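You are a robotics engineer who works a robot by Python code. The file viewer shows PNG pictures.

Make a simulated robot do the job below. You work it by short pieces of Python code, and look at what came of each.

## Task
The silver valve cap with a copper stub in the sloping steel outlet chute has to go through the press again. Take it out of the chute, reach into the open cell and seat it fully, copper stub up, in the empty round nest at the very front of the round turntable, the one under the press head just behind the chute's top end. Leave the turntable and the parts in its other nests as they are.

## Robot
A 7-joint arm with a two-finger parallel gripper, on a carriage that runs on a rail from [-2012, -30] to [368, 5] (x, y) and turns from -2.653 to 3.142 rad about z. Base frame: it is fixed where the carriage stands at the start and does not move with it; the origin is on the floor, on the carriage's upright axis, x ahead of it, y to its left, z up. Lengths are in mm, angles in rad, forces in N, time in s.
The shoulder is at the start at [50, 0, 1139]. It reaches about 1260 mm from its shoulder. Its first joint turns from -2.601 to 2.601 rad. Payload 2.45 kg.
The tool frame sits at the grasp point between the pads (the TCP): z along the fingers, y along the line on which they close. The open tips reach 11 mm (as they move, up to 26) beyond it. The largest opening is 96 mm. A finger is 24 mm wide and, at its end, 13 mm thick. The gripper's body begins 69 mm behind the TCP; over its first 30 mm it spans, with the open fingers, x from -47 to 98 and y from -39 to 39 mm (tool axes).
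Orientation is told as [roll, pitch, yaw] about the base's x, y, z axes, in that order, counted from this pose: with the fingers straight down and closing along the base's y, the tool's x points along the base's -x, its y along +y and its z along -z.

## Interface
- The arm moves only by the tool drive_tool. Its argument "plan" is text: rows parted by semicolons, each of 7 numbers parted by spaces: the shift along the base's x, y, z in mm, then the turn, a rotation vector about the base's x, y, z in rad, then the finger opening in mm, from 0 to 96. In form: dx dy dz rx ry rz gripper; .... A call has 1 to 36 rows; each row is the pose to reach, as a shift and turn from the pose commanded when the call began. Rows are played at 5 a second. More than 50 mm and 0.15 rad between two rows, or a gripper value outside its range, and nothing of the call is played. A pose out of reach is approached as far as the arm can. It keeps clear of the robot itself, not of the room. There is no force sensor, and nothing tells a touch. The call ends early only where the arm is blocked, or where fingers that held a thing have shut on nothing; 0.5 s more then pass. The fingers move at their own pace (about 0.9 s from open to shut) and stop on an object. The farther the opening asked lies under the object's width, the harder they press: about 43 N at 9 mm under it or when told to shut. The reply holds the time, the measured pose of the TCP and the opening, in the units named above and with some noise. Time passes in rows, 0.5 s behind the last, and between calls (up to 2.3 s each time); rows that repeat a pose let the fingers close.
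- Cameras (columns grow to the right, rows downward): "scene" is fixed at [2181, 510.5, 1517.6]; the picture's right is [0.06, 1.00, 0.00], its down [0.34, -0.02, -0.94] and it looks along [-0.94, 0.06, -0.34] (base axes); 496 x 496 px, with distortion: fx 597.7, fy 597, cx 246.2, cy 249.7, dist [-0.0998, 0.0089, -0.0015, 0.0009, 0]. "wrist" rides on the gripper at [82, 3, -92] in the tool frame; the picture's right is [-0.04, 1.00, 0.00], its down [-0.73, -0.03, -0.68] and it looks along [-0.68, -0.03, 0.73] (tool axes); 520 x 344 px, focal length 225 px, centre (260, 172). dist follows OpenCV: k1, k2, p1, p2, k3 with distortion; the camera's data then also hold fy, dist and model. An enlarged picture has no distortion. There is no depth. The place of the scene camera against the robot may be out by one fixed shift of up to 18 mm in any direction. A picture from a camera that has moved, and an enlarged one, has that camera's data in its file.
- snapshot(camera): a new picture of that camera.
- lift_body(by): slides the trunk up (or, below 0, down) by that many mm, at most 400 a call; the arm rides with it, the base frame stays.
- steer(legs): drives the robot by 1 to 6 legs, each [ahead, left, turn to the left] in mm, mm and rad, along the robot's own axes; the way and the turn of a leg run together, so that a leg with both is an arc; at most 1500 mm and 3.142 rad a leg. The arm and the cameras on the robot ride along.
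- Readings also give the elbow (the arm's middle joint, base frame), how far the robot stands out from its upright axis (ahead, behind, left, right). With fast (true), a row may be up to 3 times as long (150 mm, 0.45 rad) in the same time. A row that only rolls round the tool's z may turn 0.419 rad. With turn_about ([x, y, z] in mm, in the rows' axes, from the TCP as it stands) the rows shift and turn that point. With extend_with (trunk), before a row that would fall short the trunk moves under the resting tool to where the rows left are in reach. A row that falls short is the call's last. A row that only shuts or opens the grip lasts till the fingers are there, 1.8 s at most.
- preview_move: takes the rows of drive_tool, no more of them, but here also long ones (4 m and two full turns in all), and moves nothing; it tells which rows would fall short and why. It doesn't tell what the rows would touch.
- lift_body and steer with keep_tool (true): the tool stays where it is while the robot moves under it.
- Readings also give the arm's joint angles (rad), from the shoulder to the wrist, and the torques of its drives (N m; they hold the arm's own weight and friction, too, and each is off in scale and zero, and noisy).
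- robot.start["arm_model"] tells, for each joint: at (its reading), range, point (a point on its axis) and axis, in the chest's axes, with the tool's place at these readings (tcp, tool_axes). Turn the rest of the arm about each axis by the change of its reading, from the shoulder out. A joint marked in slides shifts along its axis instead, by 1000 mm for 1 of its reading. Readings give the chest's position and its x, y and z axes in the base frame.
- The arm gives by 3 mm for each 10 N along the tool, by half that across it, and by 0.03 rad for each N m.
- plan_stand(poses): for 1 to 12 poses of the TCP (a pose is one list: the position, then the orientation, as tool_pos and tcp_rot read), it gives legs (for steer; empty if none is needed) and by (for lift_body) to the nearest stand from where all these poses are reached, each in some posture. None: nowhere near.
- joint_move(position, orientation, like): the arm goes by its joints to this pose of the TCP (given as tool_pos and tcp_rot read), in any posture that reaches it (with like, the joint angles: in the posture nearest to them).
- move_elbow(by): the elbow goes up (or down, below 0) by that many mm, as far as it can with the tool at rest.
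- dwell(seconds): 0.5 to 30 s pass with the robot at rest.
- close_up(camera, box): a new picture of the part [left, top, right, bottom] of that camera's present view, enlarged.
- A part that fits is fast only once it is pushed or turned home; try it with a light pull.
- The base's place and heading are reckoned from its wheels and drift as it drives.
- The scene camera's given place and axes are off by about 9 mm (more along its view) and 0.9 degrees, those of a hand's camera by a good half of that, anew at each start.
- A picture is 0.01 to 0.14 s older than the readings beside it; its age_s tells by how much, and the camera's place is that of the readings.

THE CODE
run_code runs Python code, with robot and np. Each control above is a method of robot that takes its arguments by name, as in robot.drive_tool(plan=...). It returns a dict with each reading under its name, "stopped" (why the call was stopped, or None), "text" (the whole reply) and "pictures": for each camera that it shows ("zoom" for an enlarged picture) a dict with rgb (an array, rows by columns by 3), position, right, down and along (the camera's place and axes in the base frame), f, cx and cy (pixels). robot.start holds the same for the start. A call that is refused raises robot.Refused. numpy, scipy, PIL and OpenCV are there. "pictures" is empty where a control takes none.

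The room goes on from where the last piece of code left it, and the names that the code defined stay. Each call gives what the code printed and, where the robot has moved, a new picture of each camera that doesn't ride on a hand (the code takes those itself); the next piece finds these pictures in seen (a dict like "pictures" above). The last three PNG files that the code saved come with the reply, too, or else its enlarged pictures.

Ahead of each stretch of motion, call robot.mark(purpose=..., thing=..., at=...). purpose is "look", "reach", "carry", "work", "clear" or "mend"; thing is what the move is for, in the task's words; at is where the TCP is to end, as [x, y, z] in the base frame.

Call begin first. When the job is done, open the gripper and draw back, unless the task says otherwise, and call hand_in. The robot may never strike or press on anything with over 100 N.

Request:
begin()

```text
The code runs in /workdir/runs/start0.
t: 0.0
tool_pos: [412.2, 814.4, 1288.4]
tcp_rot: [0.001, 0.001, 0.0]
width: 95.7
joint angles: [-1.152, 1.96, 0.251, 0.251, 0.0, -1.96, 1.152]
joint torques: [4.08, 32.61, 14.94, 14.17, -0.45, -0.2, -0.17]
elbow: [376.5, 729.9, 1464.8]
trunk travel left (down, up): [-644.0, 66.0]
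robot x, y, heading: [-0.7, -0.3, -0.0]
stands out: [580.0, 2224.0, 885.0, 218.0]
chest position: [0.2, 0.8, 1139.2]
chest axes: [[1.0, 0.0, 0.0], [0.0, 1.0, 0.0], [0.0, 0.0, 1.0]]
at 0 s; pictures: scene
```

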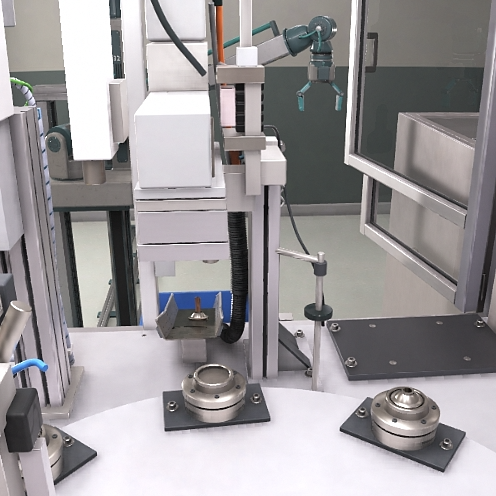

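```python
import json
s=robot.start
for k,v in s.items():
    if k not in('pictures',): print(k, v)
for k,p in s['pictures'].items():
    print(k,{a:b for a,b in p.items() if a!='rgb'})
from PIL import Image
def save(p,name,scale=1):
    im=Image.fromarray(np.asarray(p['rgb']).astype(np.uint8))
    if scale!=1: im=im.resize((int(im.width*scale),int(im.height*scale)),Image.LANCZOS)
    im.save(name)
save(s['pictures']['scene'],'scene.png',2)
r=robot.snapshot(camera='wrist'); w0=r['pictures']['wrist']; print({a:b for a,b in w0.items() if a!='rgb'})
save(w0,'w0.png',2)
r=robot.close_up(camera='scene',box=[140,270,290,440]); z0=r['pictures']['zoom']; print({a:b for a,b in z0.items() if a!='rgb'}, z0['rgb'].shape)
save(z0,'z0.png',1)
```

```text
stopped None
text t: 0.0
tool_pos: [412.2, 814.4, 1288.4]
tcp_rot: [0.001, 0.001, 0.0]
width: 95.7
joint angles: [-1.152, 1.96, 0.251, 0.251, 0.0, -1.96, 1.152]
joint torques: [4.08, 32.61, 14.94, 14.17, -0.45, -0.2, -0.17]
elbow: [376.5, 729.9, 1464.8]
trunk travel left (down, up): [-644.0, 66.0]
robot x, y, heading: [-0.7, -0.3, -0.0]
stands out: [580.0, 2224.0, 885.0, 218.0]
chest position: [0.2, 0.8, 1139.2]
chest axes: [[1.0, 0.0, 0.0], [0.0, 1.0, 0.0], [0.0, 0.0, 1.0]]
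t 0.0
tool_pos [412.2, 814.4, 1288.4]
tcp_rot [0.001, 0.001, 0.0]
width 95.7
joint angles [-1.152, 1.96, 0.251, 0.251, 0.0, -1.96, 1.152]
joint torques [4.08, 32.61, 14.94, 14.17, -0.45, -0.2, -0.17]
elbow [376.5, 729.9, 1464.8]
trunk travel left (down, up) [-644.0, 66.0]
robot x, y, heading [-0.7, -0.3, -0.0]
stands out [580.0, 2224.0, 885.0, 218.0]
chest position [0.2, 0.8, 1139.2]
chest axes [[1.0, 0.0, 0.0], [0.0, 1.0, 0.0], [0.0, 0.0, 1.0]]
arm_model {'at': [-1.15262, 1.95983, 0.25203, 0.25203, 0.0, -1.95983, 1.15262], 'range': [[-2.56563, 2.56563], [0.66323, 2.40855], [0.0, 0.29671], [0.0, 0.29671], [-2.86234, 2.86234], [-2.00713, 2.00713], [-3.00197, 3.00197]], 'point': [[50.0, 0.0, -130.0], [50.0, 0.0, 0.0], [272.4, 500.5, 224.5], [374.5, 730.5, 327.7], [374.5, 730.5, 327.7], [412.1, 815.0, 365.6], [412.1, 815.0, 300.6]], 'axis': [[0.0, 0.0, -1.0], [0.9139, -0.406, 0.0], [0.3757, 0.8456, 0.3793], [0.3757, 0.8456, 0.3793], [0.3757, 0.8456, 0.3793], [0.9139, -0.406, 0.0001], [0.0, 0.0, -1.0]], 'slides': [False, False, True, True, False, False, False], 'tcp': [412.1, 815.0, 149.0], 'tool_axes': [[-1.0, 0.0, 0.0], [0.0, 1.0, 0.0], [0.0, 0.0, -1.0]]}
scene {'position': array([2181. ,  510.5, 1517.6]), 'right': array([0.0626, 0.998 , 0.    ]), 'down': array([ 0.3431, -0.0215, -0.9391]), 'along': array([-0.9372,  0.0588, -0.3437]), 'f': 597.7, 'cx': 246.2, 'cy': 249.7, 'fy': 597.0, 'dist': array([-0.0998,  0.0089, -0.0015,  0.0009,  0.    ]), 'model': 'radial', 'age_s': 0.046}
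wrist {'position': array([ 331.5,  817. , 1380.1]), 'right': array([ 3.940e-02,  9.992e-01, -3.000e-04]), 'down': array([ 0.7336, -0.0288,  0.6789]), 'along': array([ 0.6784, -0.027 , -0.7342]), 'f': 225.3, 'cx': 260.0, 'cy': 172.0, 'age_s': 0.025}
{'position': array([ 331.5,  817. , 1380.1]), 'right': array([ 3.940e-02,  9.992e-01, -3.000e-04]), 'down': array([ 0.7336, -0.0288,  0.6789]), 'along': array([ 0.6784, -0.027 , -0.7342]), 'f': 225.3, 'cx': 260.0, 'cy': 172.0, 'age_s': 0.025}
{'position': array([2181. ,  510.5, 1517.6]), 'right': array([0.0626, 0.998 , 0.    ]), 'down': array([ 0.3431, -0.0215, -0.9391]), 'along': array([-0.9372,  0.0588, -0.3437]), 'f': 1711.7, 'cx': 339.0, 'cy': -58.4, 'age_s': 0.046} (496, 496, 3)
at 0 s; pictures: scene.png, w0.png, z0.png
```

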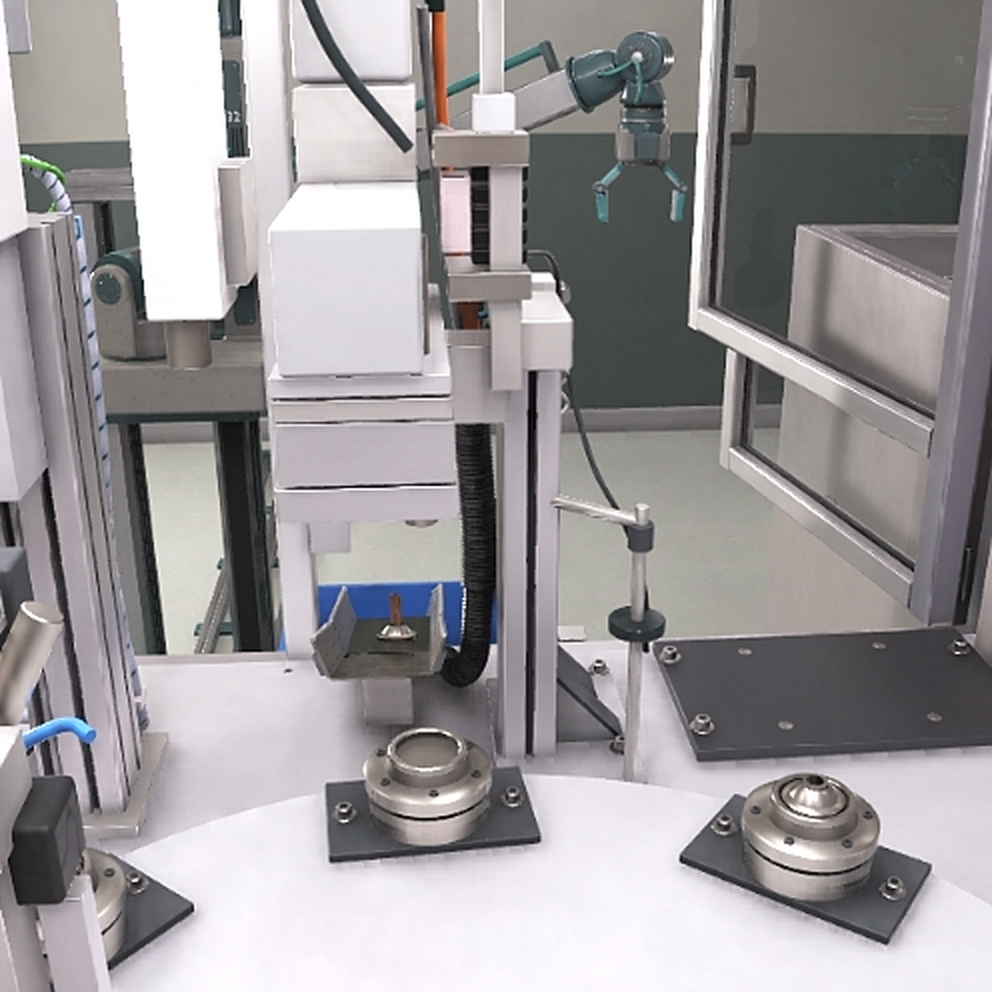

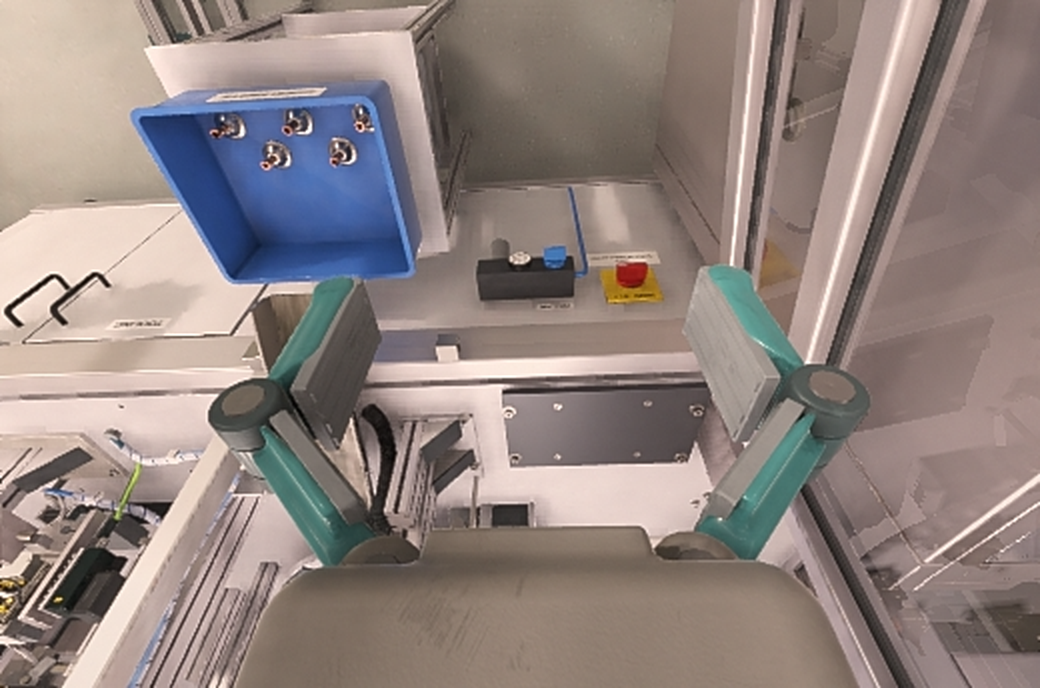

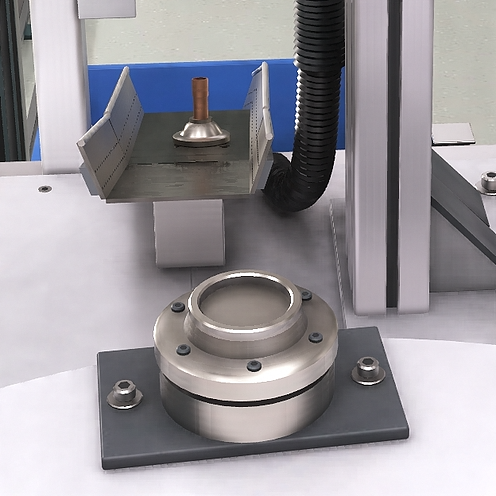

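```python
def cu(cam,box,name,scale=1,rot=False):
    r=robot.close_up(camera=cam,box=box); z=r['pictures']['zoom']
    im=Image.fromarray(np.asarray(z['rgb']).astype(np.uint8))
    if scale!=1: im=im.resize((int(im.width*scale),int(im.height*scale)),Image.LANCZOS)
    if rot: im=im.rotate(180)
    im.save(name); print(name,{a:b for a,b in z.items() if a!='rgb'},z['rgb'].shape); return z
z1=cu('scene',[155,270,238,353],'z1.png',2)
z2=cu('scene',[172,345,255,428],'z2.png',2)
z3=cu('wrist',[100,120,280,300],'z3.png',2)
```

```text
z1.png {'position': array([2181. ,  510.5, 1517.6]), 'right': array([0.0626, 0.998 , 0.    ]), 'down': array([ 0.3431, -0.0215, -0.9391]), 'along': array([-0.9372,  0.0588, -0.3437]), 'f': 3539.6, 'cx': 544.0, 'cy': -120.5, 'age_s': 0.046} (496, 496, 3)
z2.png {'position': array([2181. ,  510.5, 1517.6]), 'right': array([0.0626, 0.998 , 0.    ]), 'down': array([ 0.3431, -0.0215, -0.9391]), 'along': array([-0.9372,  0.0588, -0.3437]), 'f': 3487.3, 'cx': 441.2, 'cy': -558.6, 'age_s': 0.046} (496, 496, 3)
z3.png {'position': array([ 331.5,  817. , 1380.1]), 'right': array([ 3.940e-02,  9.992e-01, -3.000e-04]), 'down': array([ 0.7336, -0.0288,  0.6789]), 'along': array([ 0.6784, -0.027 , -0.7342]), 'f': 430.6, 'cx': 393.8, 'cy': 99.4, 'age_s': 0.025} (344, 520, 3)
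at 0 s; pictures: z1.png, z2.png, z3.png
```

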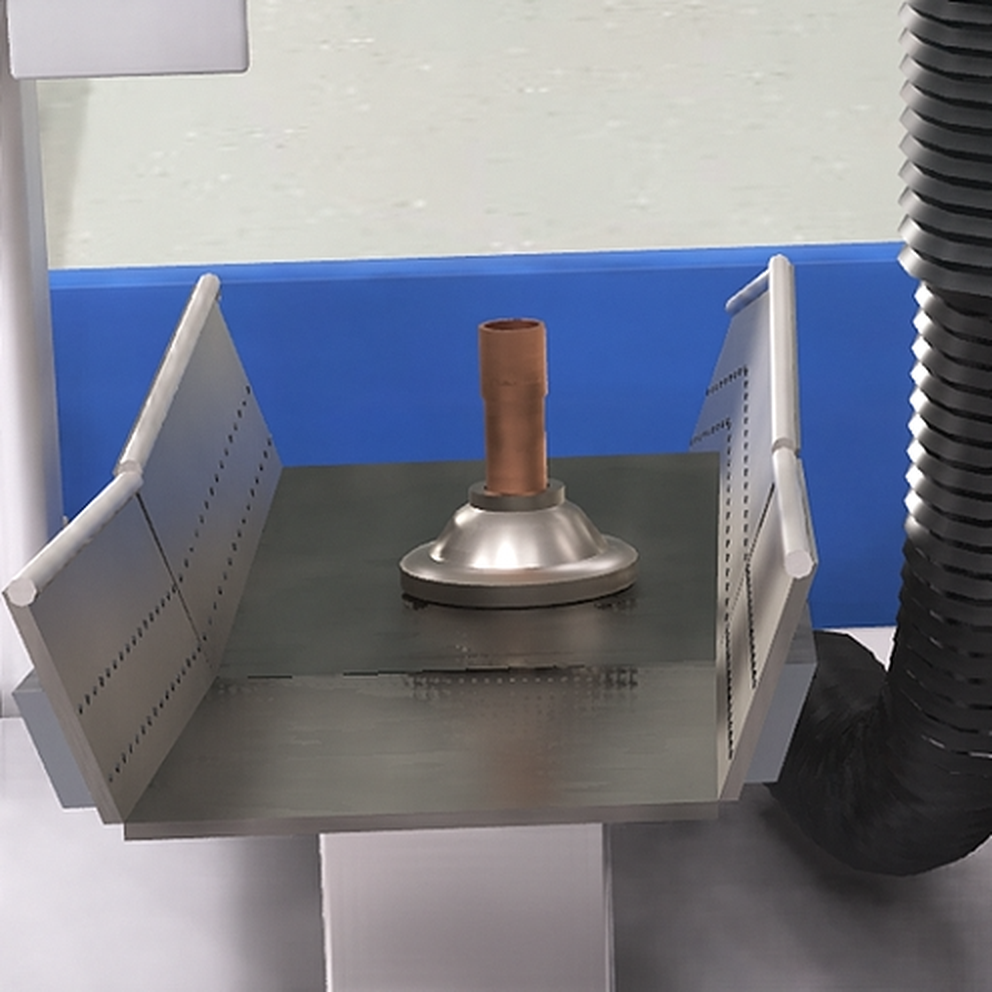

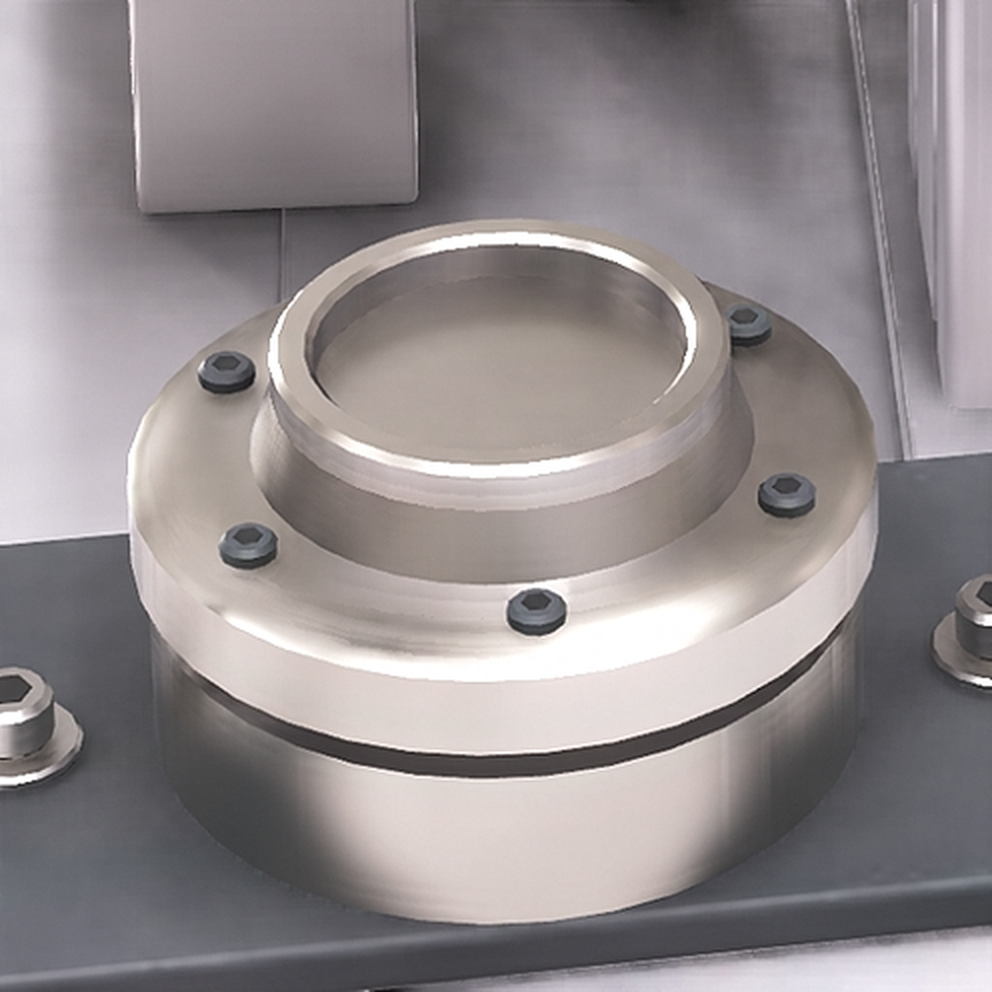

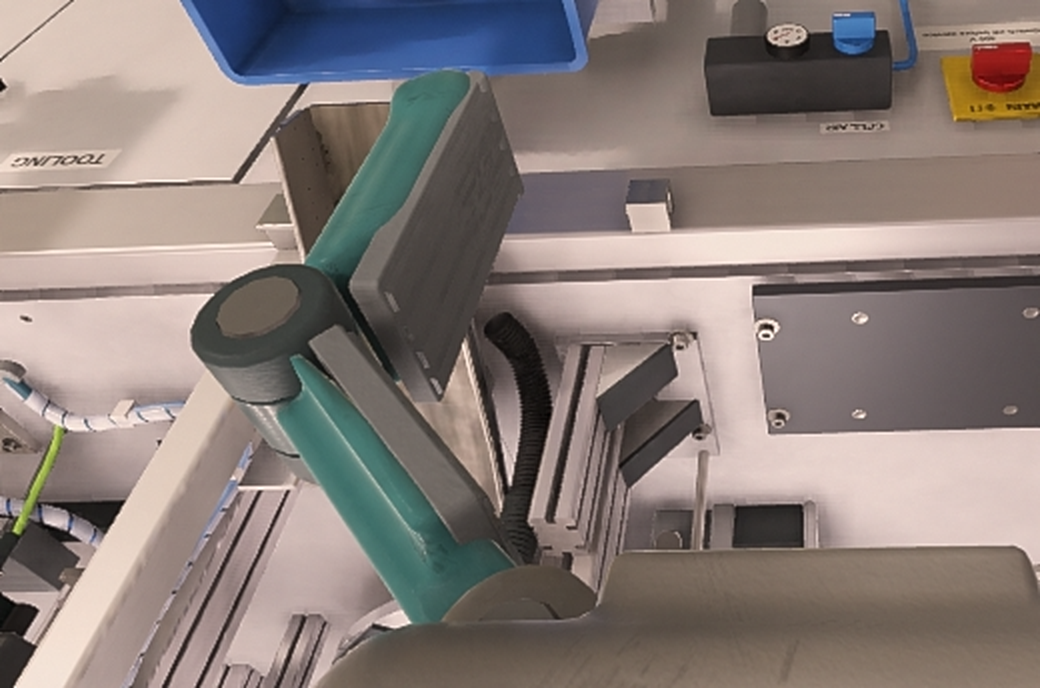

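```python
z4=cu('scene',[320,250,496,426],'z4.png',2)
z5=cu('wrist',[190,170,370,280],'z5.png',2)
z6=cu('scene',[110,150,330,370],'z6.png',2)
```

```text
z4.png {'position': array([2181. ,  510.5, 1517.6]), 'right': array([0.0626, 0.998 , 0.    ]), 'down': array([ 0.3431, -0.0215, -0.9391]), 'along': array([-0.9372,  0.0588, -0.3437]), 'f': 1622.3, 'cx': -200.6, 'cy': 0.9, 'age_s': 0.046} (496, 496, 3)
z5.png {'position': array([ 331.5,  817. , 1380.1]), 'right': array([ 3.940e-02,  9.992e-01, -3.000e-04]), 'down': array([ 0.7336, -0.0288,  0.6789]), 'along': array([ 0.6784, -0.027 , -0.7342]), 'f': 650.9, 'cx': 202.2, 'cy': 18.9, 'age_s': 0.025} (344, 520, 3)
z6.png {'position': array([2181. ,  510.5, 1517.6]), 'right': array([0.0626, 0.998 , 0.    ]), 'down': array([ 0.3431, -0.0215, -0.9391]), 'along': array([-0.9372,  0.0588, -0.3437]), 'f': 1333.5, 'cx': 307.4, 'cy': 224.3, 'age_s': 0.046} (496, 496, 3)
at 0 s; pictures: z4.png, z5.png, z6.png
```

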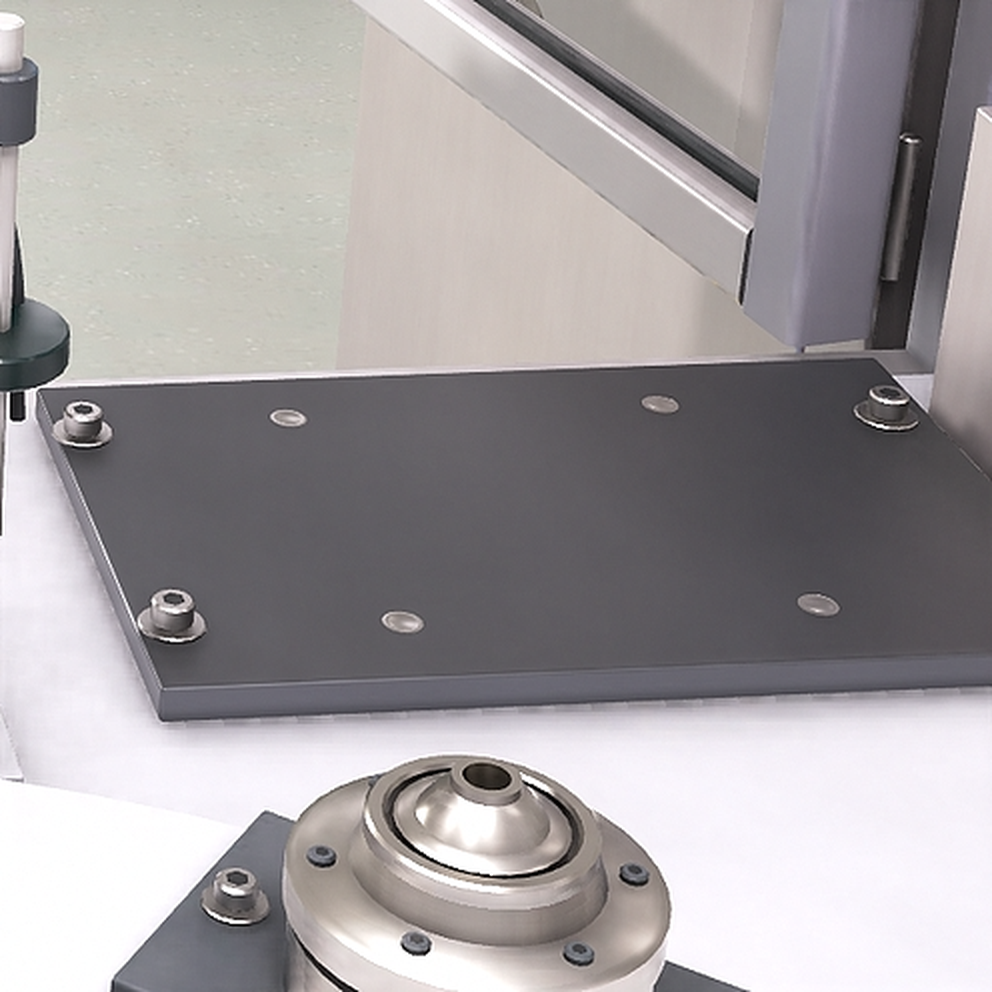

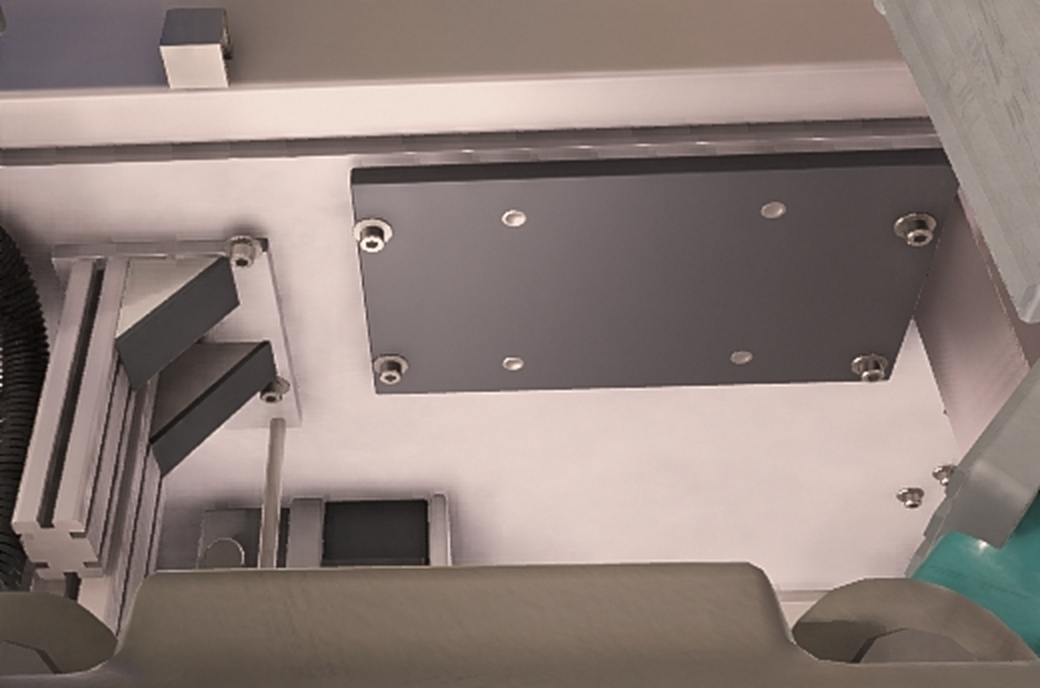

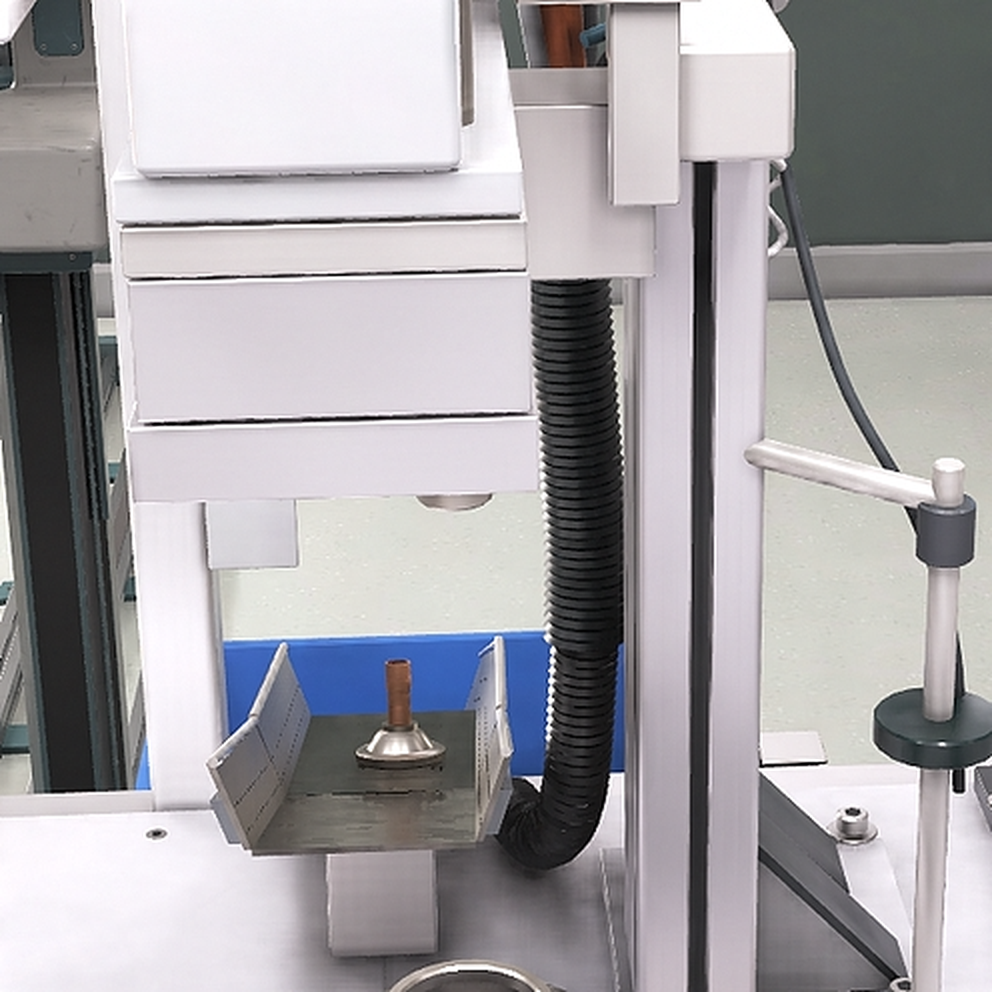

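```python
import cv2
def ray(p,u,v,sc=2):
    # u,v in the saved (scaled) picture
    u=(u+0.5)/sc-0.5; v=(v+0.5)/sc-0.5
    if 'dist' in p:
        K=np.array([[p['f'],0,p['cx']],[0,p['fy'],p['cy']],[0,0,1]])
        x,y=cv2.undistortPoints(np.array([[[u,v]]],float),K,np.array(p['dist'])).ravel()
    else:
        x=(u-p['cx'])/p['f']; y=(v-p['cy'])/p['f']
    d=np.array(p['along'])+x*np.array(p['right'])+y*np.array(p['down'])
    return np.array(p['position'],float), d/np.linalg.norm(d)
def tri(*rays):
    A=np.zeros((3,3));b=np.zeros(3)
    for o,d in rays:
        M=np.eye(3)-np.outer(d,d);A+=M;b+=M@o
    X=np.linalg.solve(A,b)
    return X,[round(float(np.linalg.norm(np.cross(X-o,d))),1) for o,d in rays]
def hit(r,ax,val):
    o,d=r; return o+d*(val-o[ax])/d[ax]
def proj(p,X,sc=2):
    v=np.array(X,float)-p['position']; z=v@p['along']; x=v@p['right']/z; y=v@p['down']/z
    if 'dist' in p:
        k1,k2,p1,p2,k3=p['dist']; r2=x*x+y*y; g=1+k1*r2+k2*r2*r2
        x,y=x*g+2*p1*x*y+p2*(r2+2*x*x), y*g+p1*(r2+2*y*y)+2*p2*x*y
    return ((p['f']*x+p['cx']+.5)*sc-.5,(p.get('fy',p['f'])*y+p['cy']+.5)*sc-.5)
np.set_printoptions(precision=1,suppress=True)
S0=s['pictures']['scene']
for a,b in [((288,417),(513,217)),((659,404),(773,209)),((402,622),(512,363)),((818,604),(741,357)),((82,408),(372,241)),((172,598),(390,375)),((888,392),(922,235))]:
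    print(tri(ray(z4,*a),ray(z5,*b)))
print('bolt',tri(ray(z6,852,813),ray(z5,242,258)))
print('tcp in scene',proj(S0,s['tool_pos']))
for z in (880,900,920,940,960,980,1000,1020):
    print(z,'nest',hit(ray(z2,502,340),2,z),'cap',hit(ray(z1,519,575),2,z),'chute top edge',hit(ray(z1,125,822),2,z),hit(ray(z1,718,800),2,z))
```

```text
(array([958.5, 870.3, 871.2]), [12.3, 12.3])
(array([ 962. , 1030.5,  870.4]), [13.9, 13.9])
(array([1122.2,  871.8,  868.2]), [11.7, 11.7])
(array([1125.1, 1032.4,  868.5]), [13.0, 13.0])
(array([962. , 781.9, 882.1]), [10.2, 10.2])
(array([1114.2,  785.6,  879. ]), [10.2, 10.2])
(array([ 980.1, 1122.3,  880.6]), [14.3, 14.3])
bolt (array([979.2, 698.1, 877.7]), [8.4, 8.4])
tcp in scene (np.float64(623.4674350344104), np.float64(230.26922075448118))
880 nest [1154.7  510.3  880. ] cap [907.3 476.7 880. ] chute top edge [1004.6  404.9  880. ] [1003.  515.  880.]
900 nest [1186.9  510.3  900. ] cap [947.2 477.7 900. ] chute top edge [1041.5  408.2  900. ] [1039.9  514.9  900. ]
920 nest [1219.1  510.3  920. ] cap [987.2 478.8 920. ] chute top edge [1078.4  411.5  920. ] [1076.9  514.7  920. ]
940 nest [1251.3  510.3  940. ] cap [1027.1  479.9  940. ] chute top edge [1115.3  414.8  940. ] [1113.8  514.6  940. ]
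960 nest [1283.5  510.3  960. ] cap [1067.1  480.9  960. ] chute top edge [1152.2  418.2  960. ] [1150.8  514.4  960. ]
980 nest [1315.6  510.3  980. ] cap [1107.  482.  980.] chute top edge [1189.1  421.5  980. ] [1187.7  514.3  980. ]
1000 nest [1347.8  510.3 1000. ] cap [1147.   483.1 1000. ] chute top edge [1226.   424.8 1000. ] [1224.7  514.2 1000. ]
1020 nest [1380.   510.3 1020. ] cap [1187.   484.1 1020. ] chute top edge [1262.9  428.1 1020. ] [1261.6  514.  1020. ]
at 0 s; pictures: none, as the robot has not moved
```

```python
z7=cu('scene',[260,5,380,125],'z7.png',2)
z8=cu('scene',[0,0,280,280],'z8.png',2)
z9=cu('wrist',[0,130,260,344],'z9.png',2,rot=False)
```

```text
z7.png {'position': array([2181. ,  510.5, 1517.6]), 'right': array([0.1, 1. , 0. ]), 'down': array([ 0.3, -0. , -0.9]), 'along': array([-0.9,  0.1, -0.3]), 'f': 2377.9, 'cx': -51.1, 'cy': 994.2, 'age_s': 0.046} (496, 496, 3)
z8.png {'position': array([2181. ,  510.5, 1517.6]), 'right': array([0.1, 1. , 0. ]), 'down': array([ 0.3, -0. , -0.9]), 'along': array([-0.9,  0.1, -0.3]), 'f': 1023.2, 'cx': 437.1, 'cy': 442.7, 'age_s': 0.046} (496, 496, 3)
z9.png {'position': array([ 331.5,  817. , 1380.1]), 'right': array([ 0.,  1., -0.]), 'down': array([ 0.7, -0. ,  0.7]), 'along': array([ 0.7, -0. , -0.7]), 'f': 362.2, 'cx': 417.9, 'cy': 67.5, 'age_s': 0.025} (344, 520, 3)
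at 0 s; pictures: z7.png, z8.png, z9.png
```

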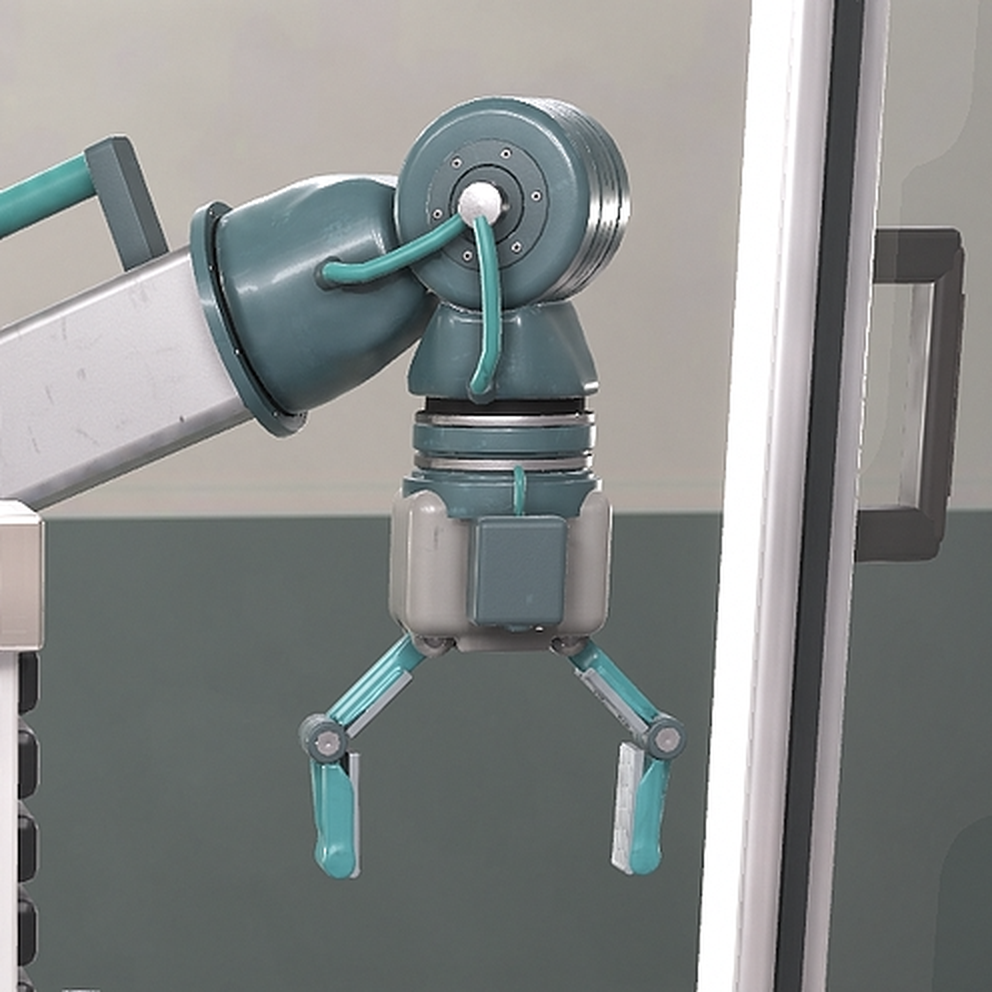

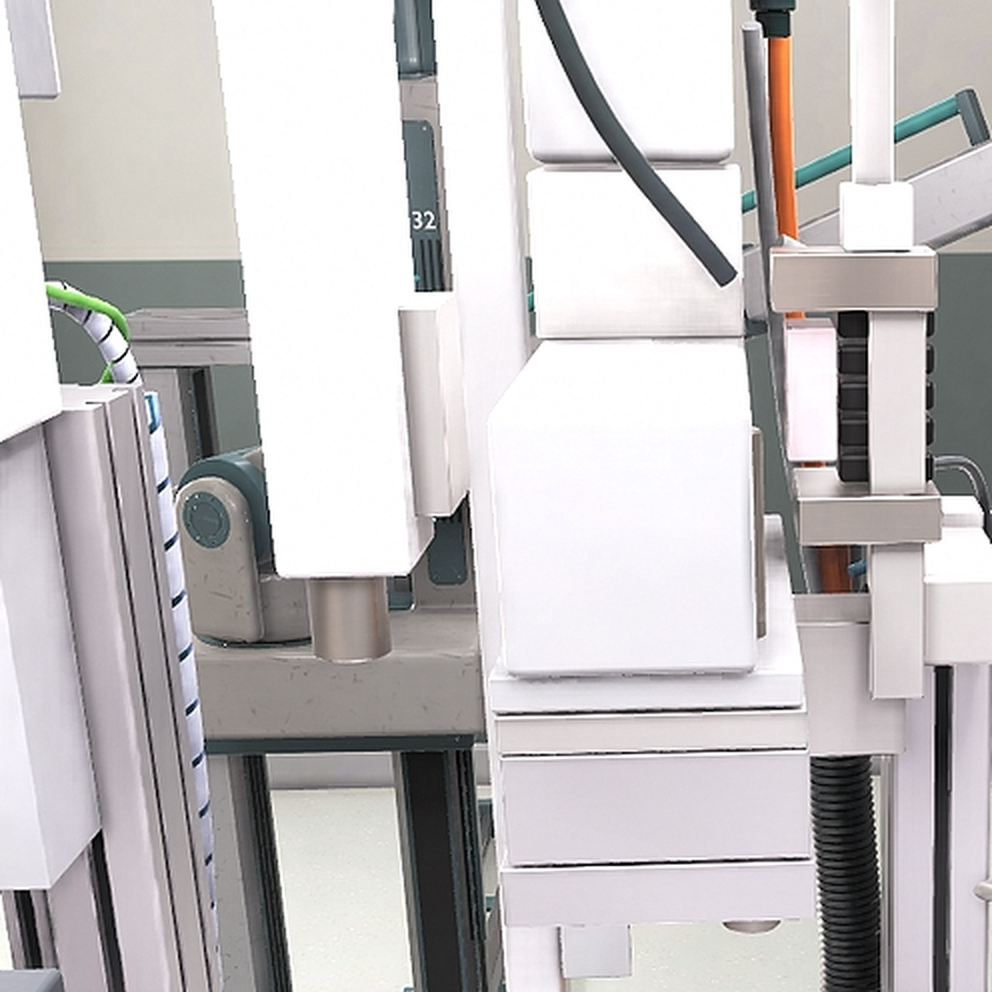

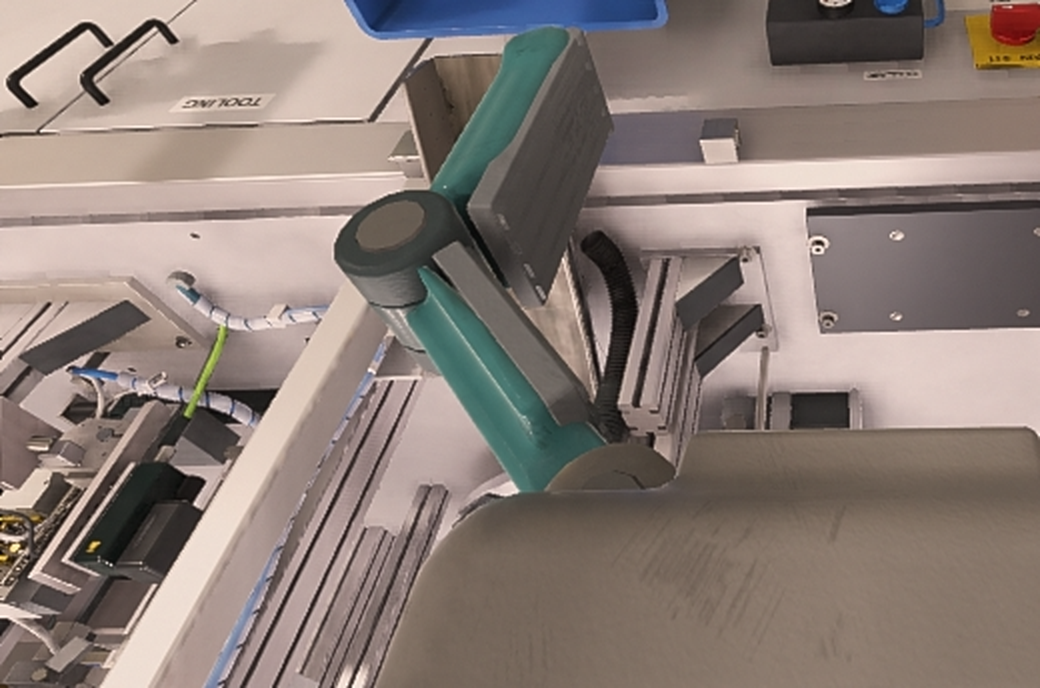

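```python
from scipy.spatial.transform import Rotation as Rot
from scipy.optimize import least_squares
np.set_printoptions(precision=3,suppress=True)
def iswrist(p): return np.linalg.norm(np.array(p['position'])-np.array([2181,510.5,1517.6]))>5
def corr(p,th):
    t=th[6:12] if iswrist(p) else th[0:6]
    M=np.array([p['right'],p['down'],p['along']]).T
    U,_,Vt=np.linalg.svd(M); M=U@Vt
    q=dict(p); q['position']=np.array(p['position'])+M@t[:3]
    M2=M@Rot.from_rotvec(t[3:]).as_matrix()
    q['right'],q['down'],q['along']=M2.T
    return q
sig=np.array([12,12,14,.011,.011,.011,3.5,3.5,4.5,.006,.006,.006])
known=[(z7,(488,878),(412.2,814.4,1277.4),1.5),(z7,(514,203),(412.3,814.6,1505),3)]
pairs={'h1':[(z4,(288,417)),(z5,(513,217))],'h2':[(z4,(659,404)),(z5,(773,209))],'h3':[(z4,(402,622)),(z5,(512,363))],'h4':[(z4,(818,604)),(z5,(741,357))],
'b1':[(z4,(82,408)),(z5,(372,241))],'b2':[(z4,(172,598)),(z5,(390,375))],'b3':[(z4,(888,392)),(z5,(922,235))],'b4':[(z6,(852,813)),(z5,(242,258))],'scr':[(z6,(156,833)),(z9,(195,236))]}
def bundle(verbose=True):
    names=list(pairs)
    X0=[tri(*[ray(p,*uv) for p,uv in pairs[n]])[0] for n in names]
    def res(v):
        th=v[:12]*sig; r=list(v[:12]); cache={}
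        def C(p):
            if id(p) not in cache: cache[id(p)]=corr(p,th)
            return cache[id(p)]
        for p,uv,X,sd in known:
            o,d=ray(C(p),*uv); r+=list(np.cross(np.array(X)-o,d)/sd)
        for i,n in enumerate(names):
            X=v[12+3*i:15+3*i]
            for p,uv in pairs[n]:
                o,d=ray(C(p),*uv); D=np.linalg.norm(X0[i]-o)
                sd=np.hypot(D/p['f']*0.7, np.hypot(0.5,D*0.0015) if iswrist(p) else 0.1)
                r+=list(np.cross(X-o,d)/sd)
        return np.array(r)
    sol=least_squares(res,np.r_[np.zeros(12),np.ravel(X0)])
    th=sol.x[:12]*sig
    cov=np.linalg.inv(sol.jac.T@sol.jac); sd=np.sqrt(np.diag(cov))
    P={n:sol.x[12+3*i:15+3*i] for i,n in enumerate(names)}
    if verbose:
        print('cost',sol.cost,'th',th[:3],th[3:6]*1000,th[6:9],th[9:]*1000)
        for i,n in enumerate(names): print(n,P[n].round(1),sd[12+3*i:15+3*i].round(1),tri(*[ray(corr(p,th),*uv) for p,uv in pairs[n]])[1])
    return th,P
th,P=bundle()
def R(p,u,v,sc=2): return ray(corr(p,th),u,v,sc)
zt=P['scr'][2]
print('table front edge', hit(R(z6,100,792),2,zt), hit(R(z9,300,180),2,zt),hit(R(z9,700,165),2,zt))
print('post base L', hit(R(z6,155,810),2,zt))
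def vert(r1,r2):
    (o1,d1),(o2,d2)=r1,r2
    t=np.linalg.solve(np.array([d1[:2],-d2[:2]]).T,(o2-o1)[:2]); return o1+d1*t[0],o2+d2*t[1]
print('post +y back edge',vert(R(z6,221,640),R(z9,290,545)))
print('post +y front edge',vert(R(z6,221,640),R(z9,245,500)))
print('post -y front edge',vert(R(z6,143,640),R(z9,208,500)))
print('column base',hit(R(z0,358,313,1),2,zt+10),hit(R(z0,430,310,1),2,zt+10), hit(R(z5,75,262),2,zt+10),hit(R(z5,128,260),2,zt+10))
print('chute support',hit(R(z0,157,267,1),2,zt),hit(R(z0,225,265,1),2,zt))
print('hose base',hit(R(z9,594,238),2,zt))
for z in (900,920,940,960,980):
    print(z,'nest',hit(R(z2,502,340),2,z).round(),'cap',hit(R(z1,519,575),2,z).round(),'chute top edge',hit(R(z1,125,822),2,z).round(),hit(R(z1,718,800),2,z).round())
for z in (800,830,860,890):
    print(z,'chute low end',hit(R(z9,435,57),2,z).round(), 'bin',hit(R(w0,133,113),2,z).round(),hit(R(w0,412,275),2,z).round(), hit(R(z1,500,253),2,z).round())
```

```text
cost 839.4387459693335 th [ 61.074 -63.206  60.911] [-21.87  -73.218 129.496] [-41.191 -27.66   53.972] [31.688 21.119 73.834]
h1 [889.  818.4 853.4] [5.4 3.8 4.3] [1.5, 1.5]
h2 [913.4 968.5 847.2] [5.6 4.1 4.5] [0.5, 0.5]
h3 [1040.5  824.6  844.5] [6.2 4.3 4.7] [3.8, 3.8]
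h4 [1066.5  974.7  842.5] [6.4 4.6 4.9] [5.5, 5.5]
b1 [879.8 733.9 867.3] [5.4 3.7 4.2] [5.9, 5.9]
b2 [1019.3  741.6  856.8] [6.1 4.1 4.6] [0.2, 0.2]
b3 [ 941.2 1053.8  853.5] [5.8 4.4 4.6] [0.2, 0.2]
b4 [885.6 651.8 866.2] [5.4 3.8 4.3] [13.0, 13.0]
scr [770.  260.4 859.3] [5.6 5.3 4.9] [22.4, 22.4]
table front edge [717.11  225.17  859.271] [736.152 322.345 859.271] [765.778 653.245 859.271]
post base L [750.024 261.701 859.271]
post +y back edge (array([ 885.813,  345.478, 1017.631]), array([ 885.813,  345.478, 1091.931]))
post +y front edge (array([836.265, 336.101, 995.77 ]), array([ 836.265,  336.101, 1079.349]))
post -y front edge (array([ 846.613,  298.558, 1006.934]), array([ 846.613,  298.558, 1071.467]))
column base [1057.782  530.182  869.271] [1067.47   581.415  869.271] [871.395 587.297 869.271] [874.149 614.82  869.271]
chute support [937.298 375.169 859.271] [949.421 429.522 859.271]
hose base [843.548 537.765 859.271]
900 nest [1067.  454.  900.] cap [810. 413. 900.] chute top edge [889. 338. 900.] [916. 455. 900.]
920 nest [1098.  458.  920.] cap [849. 418. 920.] chute top edge [926. 346. 920.] [952. 459. 920.]
940 nest [1130.  461.  940.] cap [889. 423. 940.] chute top edge [963. 353. 940.] [988. 463. 940.]
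960 nest [1162.  465.  960.] cap [928. 428. 960.] chute top edge [1001.  360.  960.] [1025.  466.  960.]
980 nest [1193.  469.  980.] cap [968. 433. 980.] chute top edge [1038.  367.  980.] [1061.  470.  980.]
800 chute low end [668. 446. 800.] bin [438. 408. 800.] [658. 639. 800.] [428. 376. 800.]
830 chute low end [649. 465. 830.] bin [433. 429. 830.] [640. 647. 830.] [495. 384. 830.]
860 chute low end [631. 484. 860.] bin [427. 450. 860.] [622. 655. 860.] [562. 392. 860.]
890 chute low end [612. 503. 890.] bin [422. 471. 890.] [605. 662. 890.] [628. 400. 890.]
at 0 s; pictures: none, as the robot has not moved
```

```python
pairs.pop('scr')
th,P=bundle()
zt=P['h1'][2]-12
print('table front edge', hit(R(z6,100,792),2,zt), hit(R(z9,300,180),2,zt),hit(R(z9,700,165),2,zt))
print('post base L', hit(R(z6,155,810),2,zt))
print('post +y back edge',vert(R(z6,221,640),R(z9,290,545)))
print('post +y front edge',vert(R(z6,221,640),R(z9,245,500)))
print('post -y front edge',vert(R(z6,143,640),R(z9,208,500)))
print('column base',hit(R(z0,358,313,1),2,zt+10),hit(R(z0,430,310,1),2,zt+10), hit(R(z5,75,262),2,zt+10),hit(R(z5,128,260),2,zt+10))
print('chute support',hit(R(z0,157,267,1),2,zt),hit(R(z0,225,265,1),2,zt))
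print('hose base',hit(R(z9,594,238),2,zt))
for z in (900,920,940,960,980,1000,1020):
    print(z,'nest',hit(R(z2,502,340),2,z).round(),'cap',hit(R(z1,519,575),2,z).round(),'chute top edge',hit(R(z1,125,822),2,z).round(),hit(R(z1,718,800),2,z).round())
for z in (800,830,860,890):
    print(z,'chute low end',hit(R(z9,435,57),2,z).round(), 'bin',hit(R(w0,133,113),2,z).round(),hit(R(w0,412,275),2,z).round(), hit(R(z1,500,253),2,z).round())
```

```text
cost 2.3248303001189745 th [-5.408  6.781 12.438] [-7.49  -9.867 -1.086] [-0.383  0.513 -1.185] [-1.761 -0.591 -0.206]
h1 [967.4 859.  862. ] [6.  4.1 4.4] [0.4, 0.4]
h2 [ 965.3 1019.2  862.3] [5.8 4.4 4.6] [0.1, 0.1]
h3 [1130.1  861.   861.4] [6.8 4.6 4.9] [0.3, 0.3]
h4 [1127.4 1021.3  862.1] [6.6 4.9 5.1] [0.0, 0.0]
b1 [974.1 769.6 872.5] [6.2 4.  4.3] [0.3, 0.3]
b2 [1125.4  774.2  871.9] [7.  4.5 4.8] [0.0, 0.0]
b3 [ 980.5 1110.5  873.2] [5.9 4.7 4.8] [0.1, 0.1]
b4 [993.7 685.3 868.2] [6.5 4.1 4.4] [0.3, 0.3]
table front edge [914.641 300.757 850.032] [865.957 224.917 850.032] [859.997 653.291 850.032]
post base L [936.179 331.657 850.032]
post +y back edge (array([927.363, 369.713, 941.295]), array([ 927.363,  369.713, 1186.344]))
post +y front edge (array([868.11 , 363.236, 914.351]), array([ 868.11 ,  363.236, 1175.114]))
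post -y front edge (array([880.846, 323.879, 921.229]), array([ 880.846,  323.879, 1169.826]))
column base [1168.607  570.327  860.032] [1167.702  619.74   860.032] [1004.334  574.785  860.032] [1003.57   609.617  860.032]
chute support [1084.65   429.431  850.032] [1084.704  478.72   850.032]
hose base [973.835 511.218 850.032]
900 nest [1210.  494.  900.] cap [981. 461. 900.] chute top edge [1071.  394.  900.] [1069.  498.  900.]
920 nest [1242.  495.  920.] cap [1020.  462.  920.] chute top edge [1108.  398.  920.] [1106.  498.  920.]
940 nest [1274.  495.  940.] cap [1059.  464.  940.] chute top edge [1144.  401.  940.] [1142.  498.  940.]
960 nest [1305.  496.  960.] cap [1099.  465.  960.] chute top edge [1180.  405.  960.] [1178.  498.  960.]
980 nest [1337.  496.  980.] cap [1138.  467.  980.] chute top edge [1216.  409.  980.] [1215.  499.  980.]
1000 nest [1369.  496. 1000.] cap [1177.  468. 1000.] chute top edge [1253.  412. 1000.] [1251.  499. 1000.]
1020 nest [1400.  497. 1020.] cap [1216.  470. 1020.] chute top edge [1289.  416. 1020.] [1287.  499. 1020.]
800 chute low end [748. 400. 800.] bin [476. 348. 800.] [718. 634. 800.] [615. 445. 800.]
830 chute low end [727. 421. 830.] bin [468. 372. 830.] [698. 643. 830.] [681. 448. 830.]
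860 chute low end [705. 443. 860.] bin [461. 396. 860.] [678. 652. 860.] [747. 450. 860.]
890 chute low end [683. 464. 890.] bin [453. 420. 890.] [658. 662. 890.] [813. 453. 890.]
at 0 s; pictures: none, as the robot has not moved
```

```python
AM=s['arm_model']; R0=np.array([[-1,0,0],[0,1,0],[0,0,-1.]])
def fk(q,chest=(0,0,1139.2),hd=0):
    T=np.eye(4); pts=[]
    for i in range(7):
        a=np.array(AM['axis'][i],float);a/=np.linalg.norm(a); p=np.array(AM['point'][i]); d=q[i]-AM['at'][i]; M=np.eye(4)
        if AM['slides'][i]: M[:3,3]=a*d*1000
        else:
            M[:3,:3]=Rot.from_rotvec(a*d).as_matrix(); M[:3,3]=p-M[:3,:3]@p
        T=T@M; pts.append(T[:3,:3]@p+T[:3,3])
    B=Rot.from_euler('z',hd).as_matrix()
    return B@(T[:3,:3]@np.array(AM['tcp'])+T[:3,3])+chest, B@T[:3,:3]@R0, [B@p+chest for p in pts]
def ik(pos,Rm,q0,chest=(0,0,1139.2),hd=0):
    def f(v):
        q=[v[0],v[1],v[2],v[2],v[3],v[4],v[5]]; p,M,_=fk(q,chest,hd)
        return np.r_[(p-pos)/200,Rot.from_matrix(M@Rm.T).as_rotvec()]
    v=least_squares(f,[q0[0],q0[1],q0[2],q0[4],q0[5],q0[6]]).x
    return np.array([v[0],v[1],v[2],v[2],v[3],v[4],v[5]])
def ori(h,p,roll=0):
    # heading, pitch below the horizontal, roll 0 = camera on top; -90 = camera on the left
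    return (Rot.from_euler('z',h,degrees=True)*Rot.from_euler('y',-(90-p),degrees=True)*Rot.from_euler('z',180-roll,degrees=True)).as_matrix()@R0
def toolR(r): return Rot.from_euler('xyz',r['tcp_rot']).as_matrix()@R0
print(ori(30,90,-150), ori(30,30,-80))
print('left column',[hit(R(S0,u,v),2,860).round() for u,v in [(125,810),(143,745),(166,737),(137,828),(85,812)]])
from scipy.interpolate import PchipInterpolator
def hp_path(W,n,ease=True):
    # W rows: x y z h p roll grip
    W=np.array(W,float)
    d=[max(np.linalg.norm(W[i+1,:3]-W[i,:3])/50,Rot.from_matrix(ori(*W[i+1,3:6])@ori(*W[i,3:6]).T).magnitude()/.15,.05) for i in range(len(W)-1)]
    t=np.r_[0,np.cumsum(d)];t/=t[-1]
    u=prof(n) if ease else np.arange(1,n+1)/n
    V=PchipInterpolator(t,W)(u)
    return [(v[:3],ori(*v[3:6]),v[6]) for v in V]
def prof(n,a=3):
    w=np.minimum(np.minimum(np.arange(1,n+1),np.arange(n,0,-1))/(a+0.),1); return np.cumsum(w)/w.sum()
cmd=[np.array([412.2,814.8,1288.3]),R0.copy()]
def rows(path):
    out=[];pp,pR=cmd;mx=[0,0]
    for p,M,g in path:
        mx=[max(mx[0],np.linalg.norm(p-pp)),max(mx[1],Rot.from_matrix(M@pR.T).magnitude())];pp,pR=p,M
        out.append(' '.join('%.2f'%x for x in p-cmd[0])+' '+' '.join('%.4f'%x for x in Rot.from_matrix(M@cmd[1].T).as_rotvec())+' %.1f'%g)
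    print('rows',len(out),'max step',np.round(mx,3))
    return '; '.join(out)
def go(path):
    global last
    last=robot.drive_tool(plan=rows(path)); cmd[0],cmd[1]=np.array(path[-1][0]),path[-1][1]
    print(last['text']); print('err',np.array(last['tool_pos'])-cmd[0],Rot.from_matrix(toolR(last)@cmd[1].T).as_rotvec()); return last
W1=[[412.2,814.8,1288.3,30,90,-150,96],[660,440,1170,30,35,-70,96]]
p1=hp_path(W1,16)
W2=[W1[-1],[720,280,1160,32,28,-35,96],[830,190,1150,36,22,0,96]]
q=np.array(s['joint angles'])
for p,M,g in p1+hp_path(W2,12):
    q=ik(p,M,q); print(p.round(),q.round(2),fk(q)[2][5].round())
def wcam(p,M):
    M0=np.array([w0['right'],w0['down'],w0['along']]).T; A=M@R0.T@M0
    return dict(position=p+M@np.array([82,3,-92]),right=A[:,0],down=A[:,1],along=A[:,2],f=225.3,cx=260,cy=172)
for W in (W1[-1],W2[-1]):
    c=wcam(np.array(W[:3]),ori(*W[3:6])); print(c['position'])
    for n,X in dict(cap=(1100,465,980),nest=(1350,496,990),punch=(1350,496,1200),over=(1000,450,1240),lcol=(1100,215,1150),post=(890,345,1150)).items(): print(n,np.round(proj(c,X)))
print(robot.preview_move(plan=rows(p1))['text'])
```

```text
[[-1.  0.  0.]
 [ 0.  1.  0.]
 [ 0.  0. -1.]] [[-0.417  0.513  0.75 ]
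 [ 0.896  0.096  0.433]
 [ 0.15   0.853 -0.5  ]]
left column [array([1242.,  214.,  860.]), array([1130.,  206.,  860.]), array([1115.,  227.,  860.]), array([1270.,  231.,  860.]), array([1244.,  177.,  860.])]
[ 418.  806. 1285.] [-1.15  1.96  0.25  0.25 -0.01 -1.94  1.17] [ 414.  803. 1502.]
[ 430.  788. 1280.] [-1.13  1.96  0.24  0.24 -0.04 -1.91  1.22] [ 417.  781. 1496.]
[ 448.  761. 1271.] [-1.11  1.96  0.22  0.22 -0.08 -1.85  1.28] [ 422.  746. 1486.]
[ 465.  734. 1263.] [-1.08  1.97  0.21  0.21 -0.11 -1.79  1.35] [ 427.  712. 1475.]
[ 483.  708. 1254.] [-1.06  1.96  0.19  0.19 -0.14 -1.73  1.42] [ 432.  678. 1463.]
[ 501.  681. 1246.] [-1.03  1.96  0.18  0.18 -0.16 -1.66  1.49] [ 438.  645. 1450.]
[ 518.  654. 1238.] [-1.    1.96  0.16  0.16 -0.18 -1.59  1.56] [ 443.  611. 1436.]
[ 536.  627. 1229.] [-0.97  1.95  0.15  0.15 -0.2  -1.51  1.63] [ 449.  577. 1421.]
[ 554.  601. 1221.] [-0.93  1.94  0.13  0.13 -0.21 -1.44  1.7 ] [ 456.  544. 1406.]
[ 572.  574. 1212.] [-0.89  1.93  0.12  0.12 -0.21 -1.35  1.77] [ 463.  511. 1389.]
[ 589.  547. 1204.] [-0.85  1.92  0.11  0.11 -0.21 -1.27  1.84] [ 470.  479. 1371.]
[ 607.  520. 1195.] [-0.81  1.9   0.1   0.1  -0.21 -1.18  1.91] [ 478.  446. 1353.]
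[ 625.  494. 1187.] [-0.76  1.88  0.09  0.09 -0.19 -1.08  1.97] [ 487.  414. 1334.]
[ 642.  467. 1178.] [-0.71  1.86  0.08  0.08 -0.17 -0.98  2.03] [ 496.  383. 1315.]
[ 654.  449. 1173.] [-0.67  1.84  0.07  0.07 -0.15 -0.92  2.07] [ 503.  362. 1301.]
[ 660.  440. 1170.] [-0.66  1.83  0.07  0.07 -0.14 -0.88  2.09] [ 506.  351. 1294.]
[ 662.  427. 1169.] [-0.64  1.83  0.06  0.06 -0.12 -0.87  2.1 ] [ 508.  338. 1292.]
[ 668.  403. 1168.] [-0.59  1.83  0.06  0.06 -0.07 -0.85  2.12] [ 512.  312. 1288.]
[ 678.  368. 1166.] [-0.53  1.83  0.05  0.05  0.01 -0.82  2.15] [ 520.  274. 1281.]
[ 690.  335. 1164.] [-0.46  1.82  0.05  0.05  0.1  -0.79  2.17] [ 531.  239. 1275.]
[ 704.  306. 1162.] [-0.4   1.81  0.05  0.05  0.19 -0.76  2.19] [ 543.  208. 1268.]
[ 719.  281. 1160.] [-0.34  1.8   0.05  0.05  0.28 -0.74  2.21] [ 557.  180. 1262.]
[ 736.  259. 1158.] [-0.29  1.78  0.05  0.05  0.38 -0.73  2.23] [ 573.  155. 1256.]
[ 756.  238. 1156.] [-0.24  1.77  0.05  0.05  0.48 -0.72  2.25] [ 593.  131. 1249.]
[ 779.  219. 1154.] [-0.19  1.75  0.06  0.06  0.58 -0.72  2.27] [ 615.  109. 1243.]
[ 803.  203. 1152.] [-0.15  1.73  0.07  0.07  0.67 -0.72  2.29] [ 640.   89. 1237.]
[ 821.  194. 1151.] [-0.13  1.72  0.08  0.08  0.72 -0.73  2.32] [ 658.   77. 1233.]
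[ 830.  190. 1150.] [-0.12  1.72  0.08  0.08  0.75 -0.73  2.33] [ 668.   72. 1231.]
[ 572.052  477.013 1248.052]
cap [636. 196.]
nest [717. 168.]
punch [887. 153.]
over [910. 208.]
lcol [768. 418.]
post [713. 372.]
[ 787.605  155.49  1260.493]
cap [456.  67.]
nest [568. -68.]
punch [ 585. -425.]
over [ 207. -456.]
lcol [ 799. -102.]
post [297.  38.]
rows 16 max step [33.187  0.121]
every row is in reach
at 0 s; pictures: scene
```

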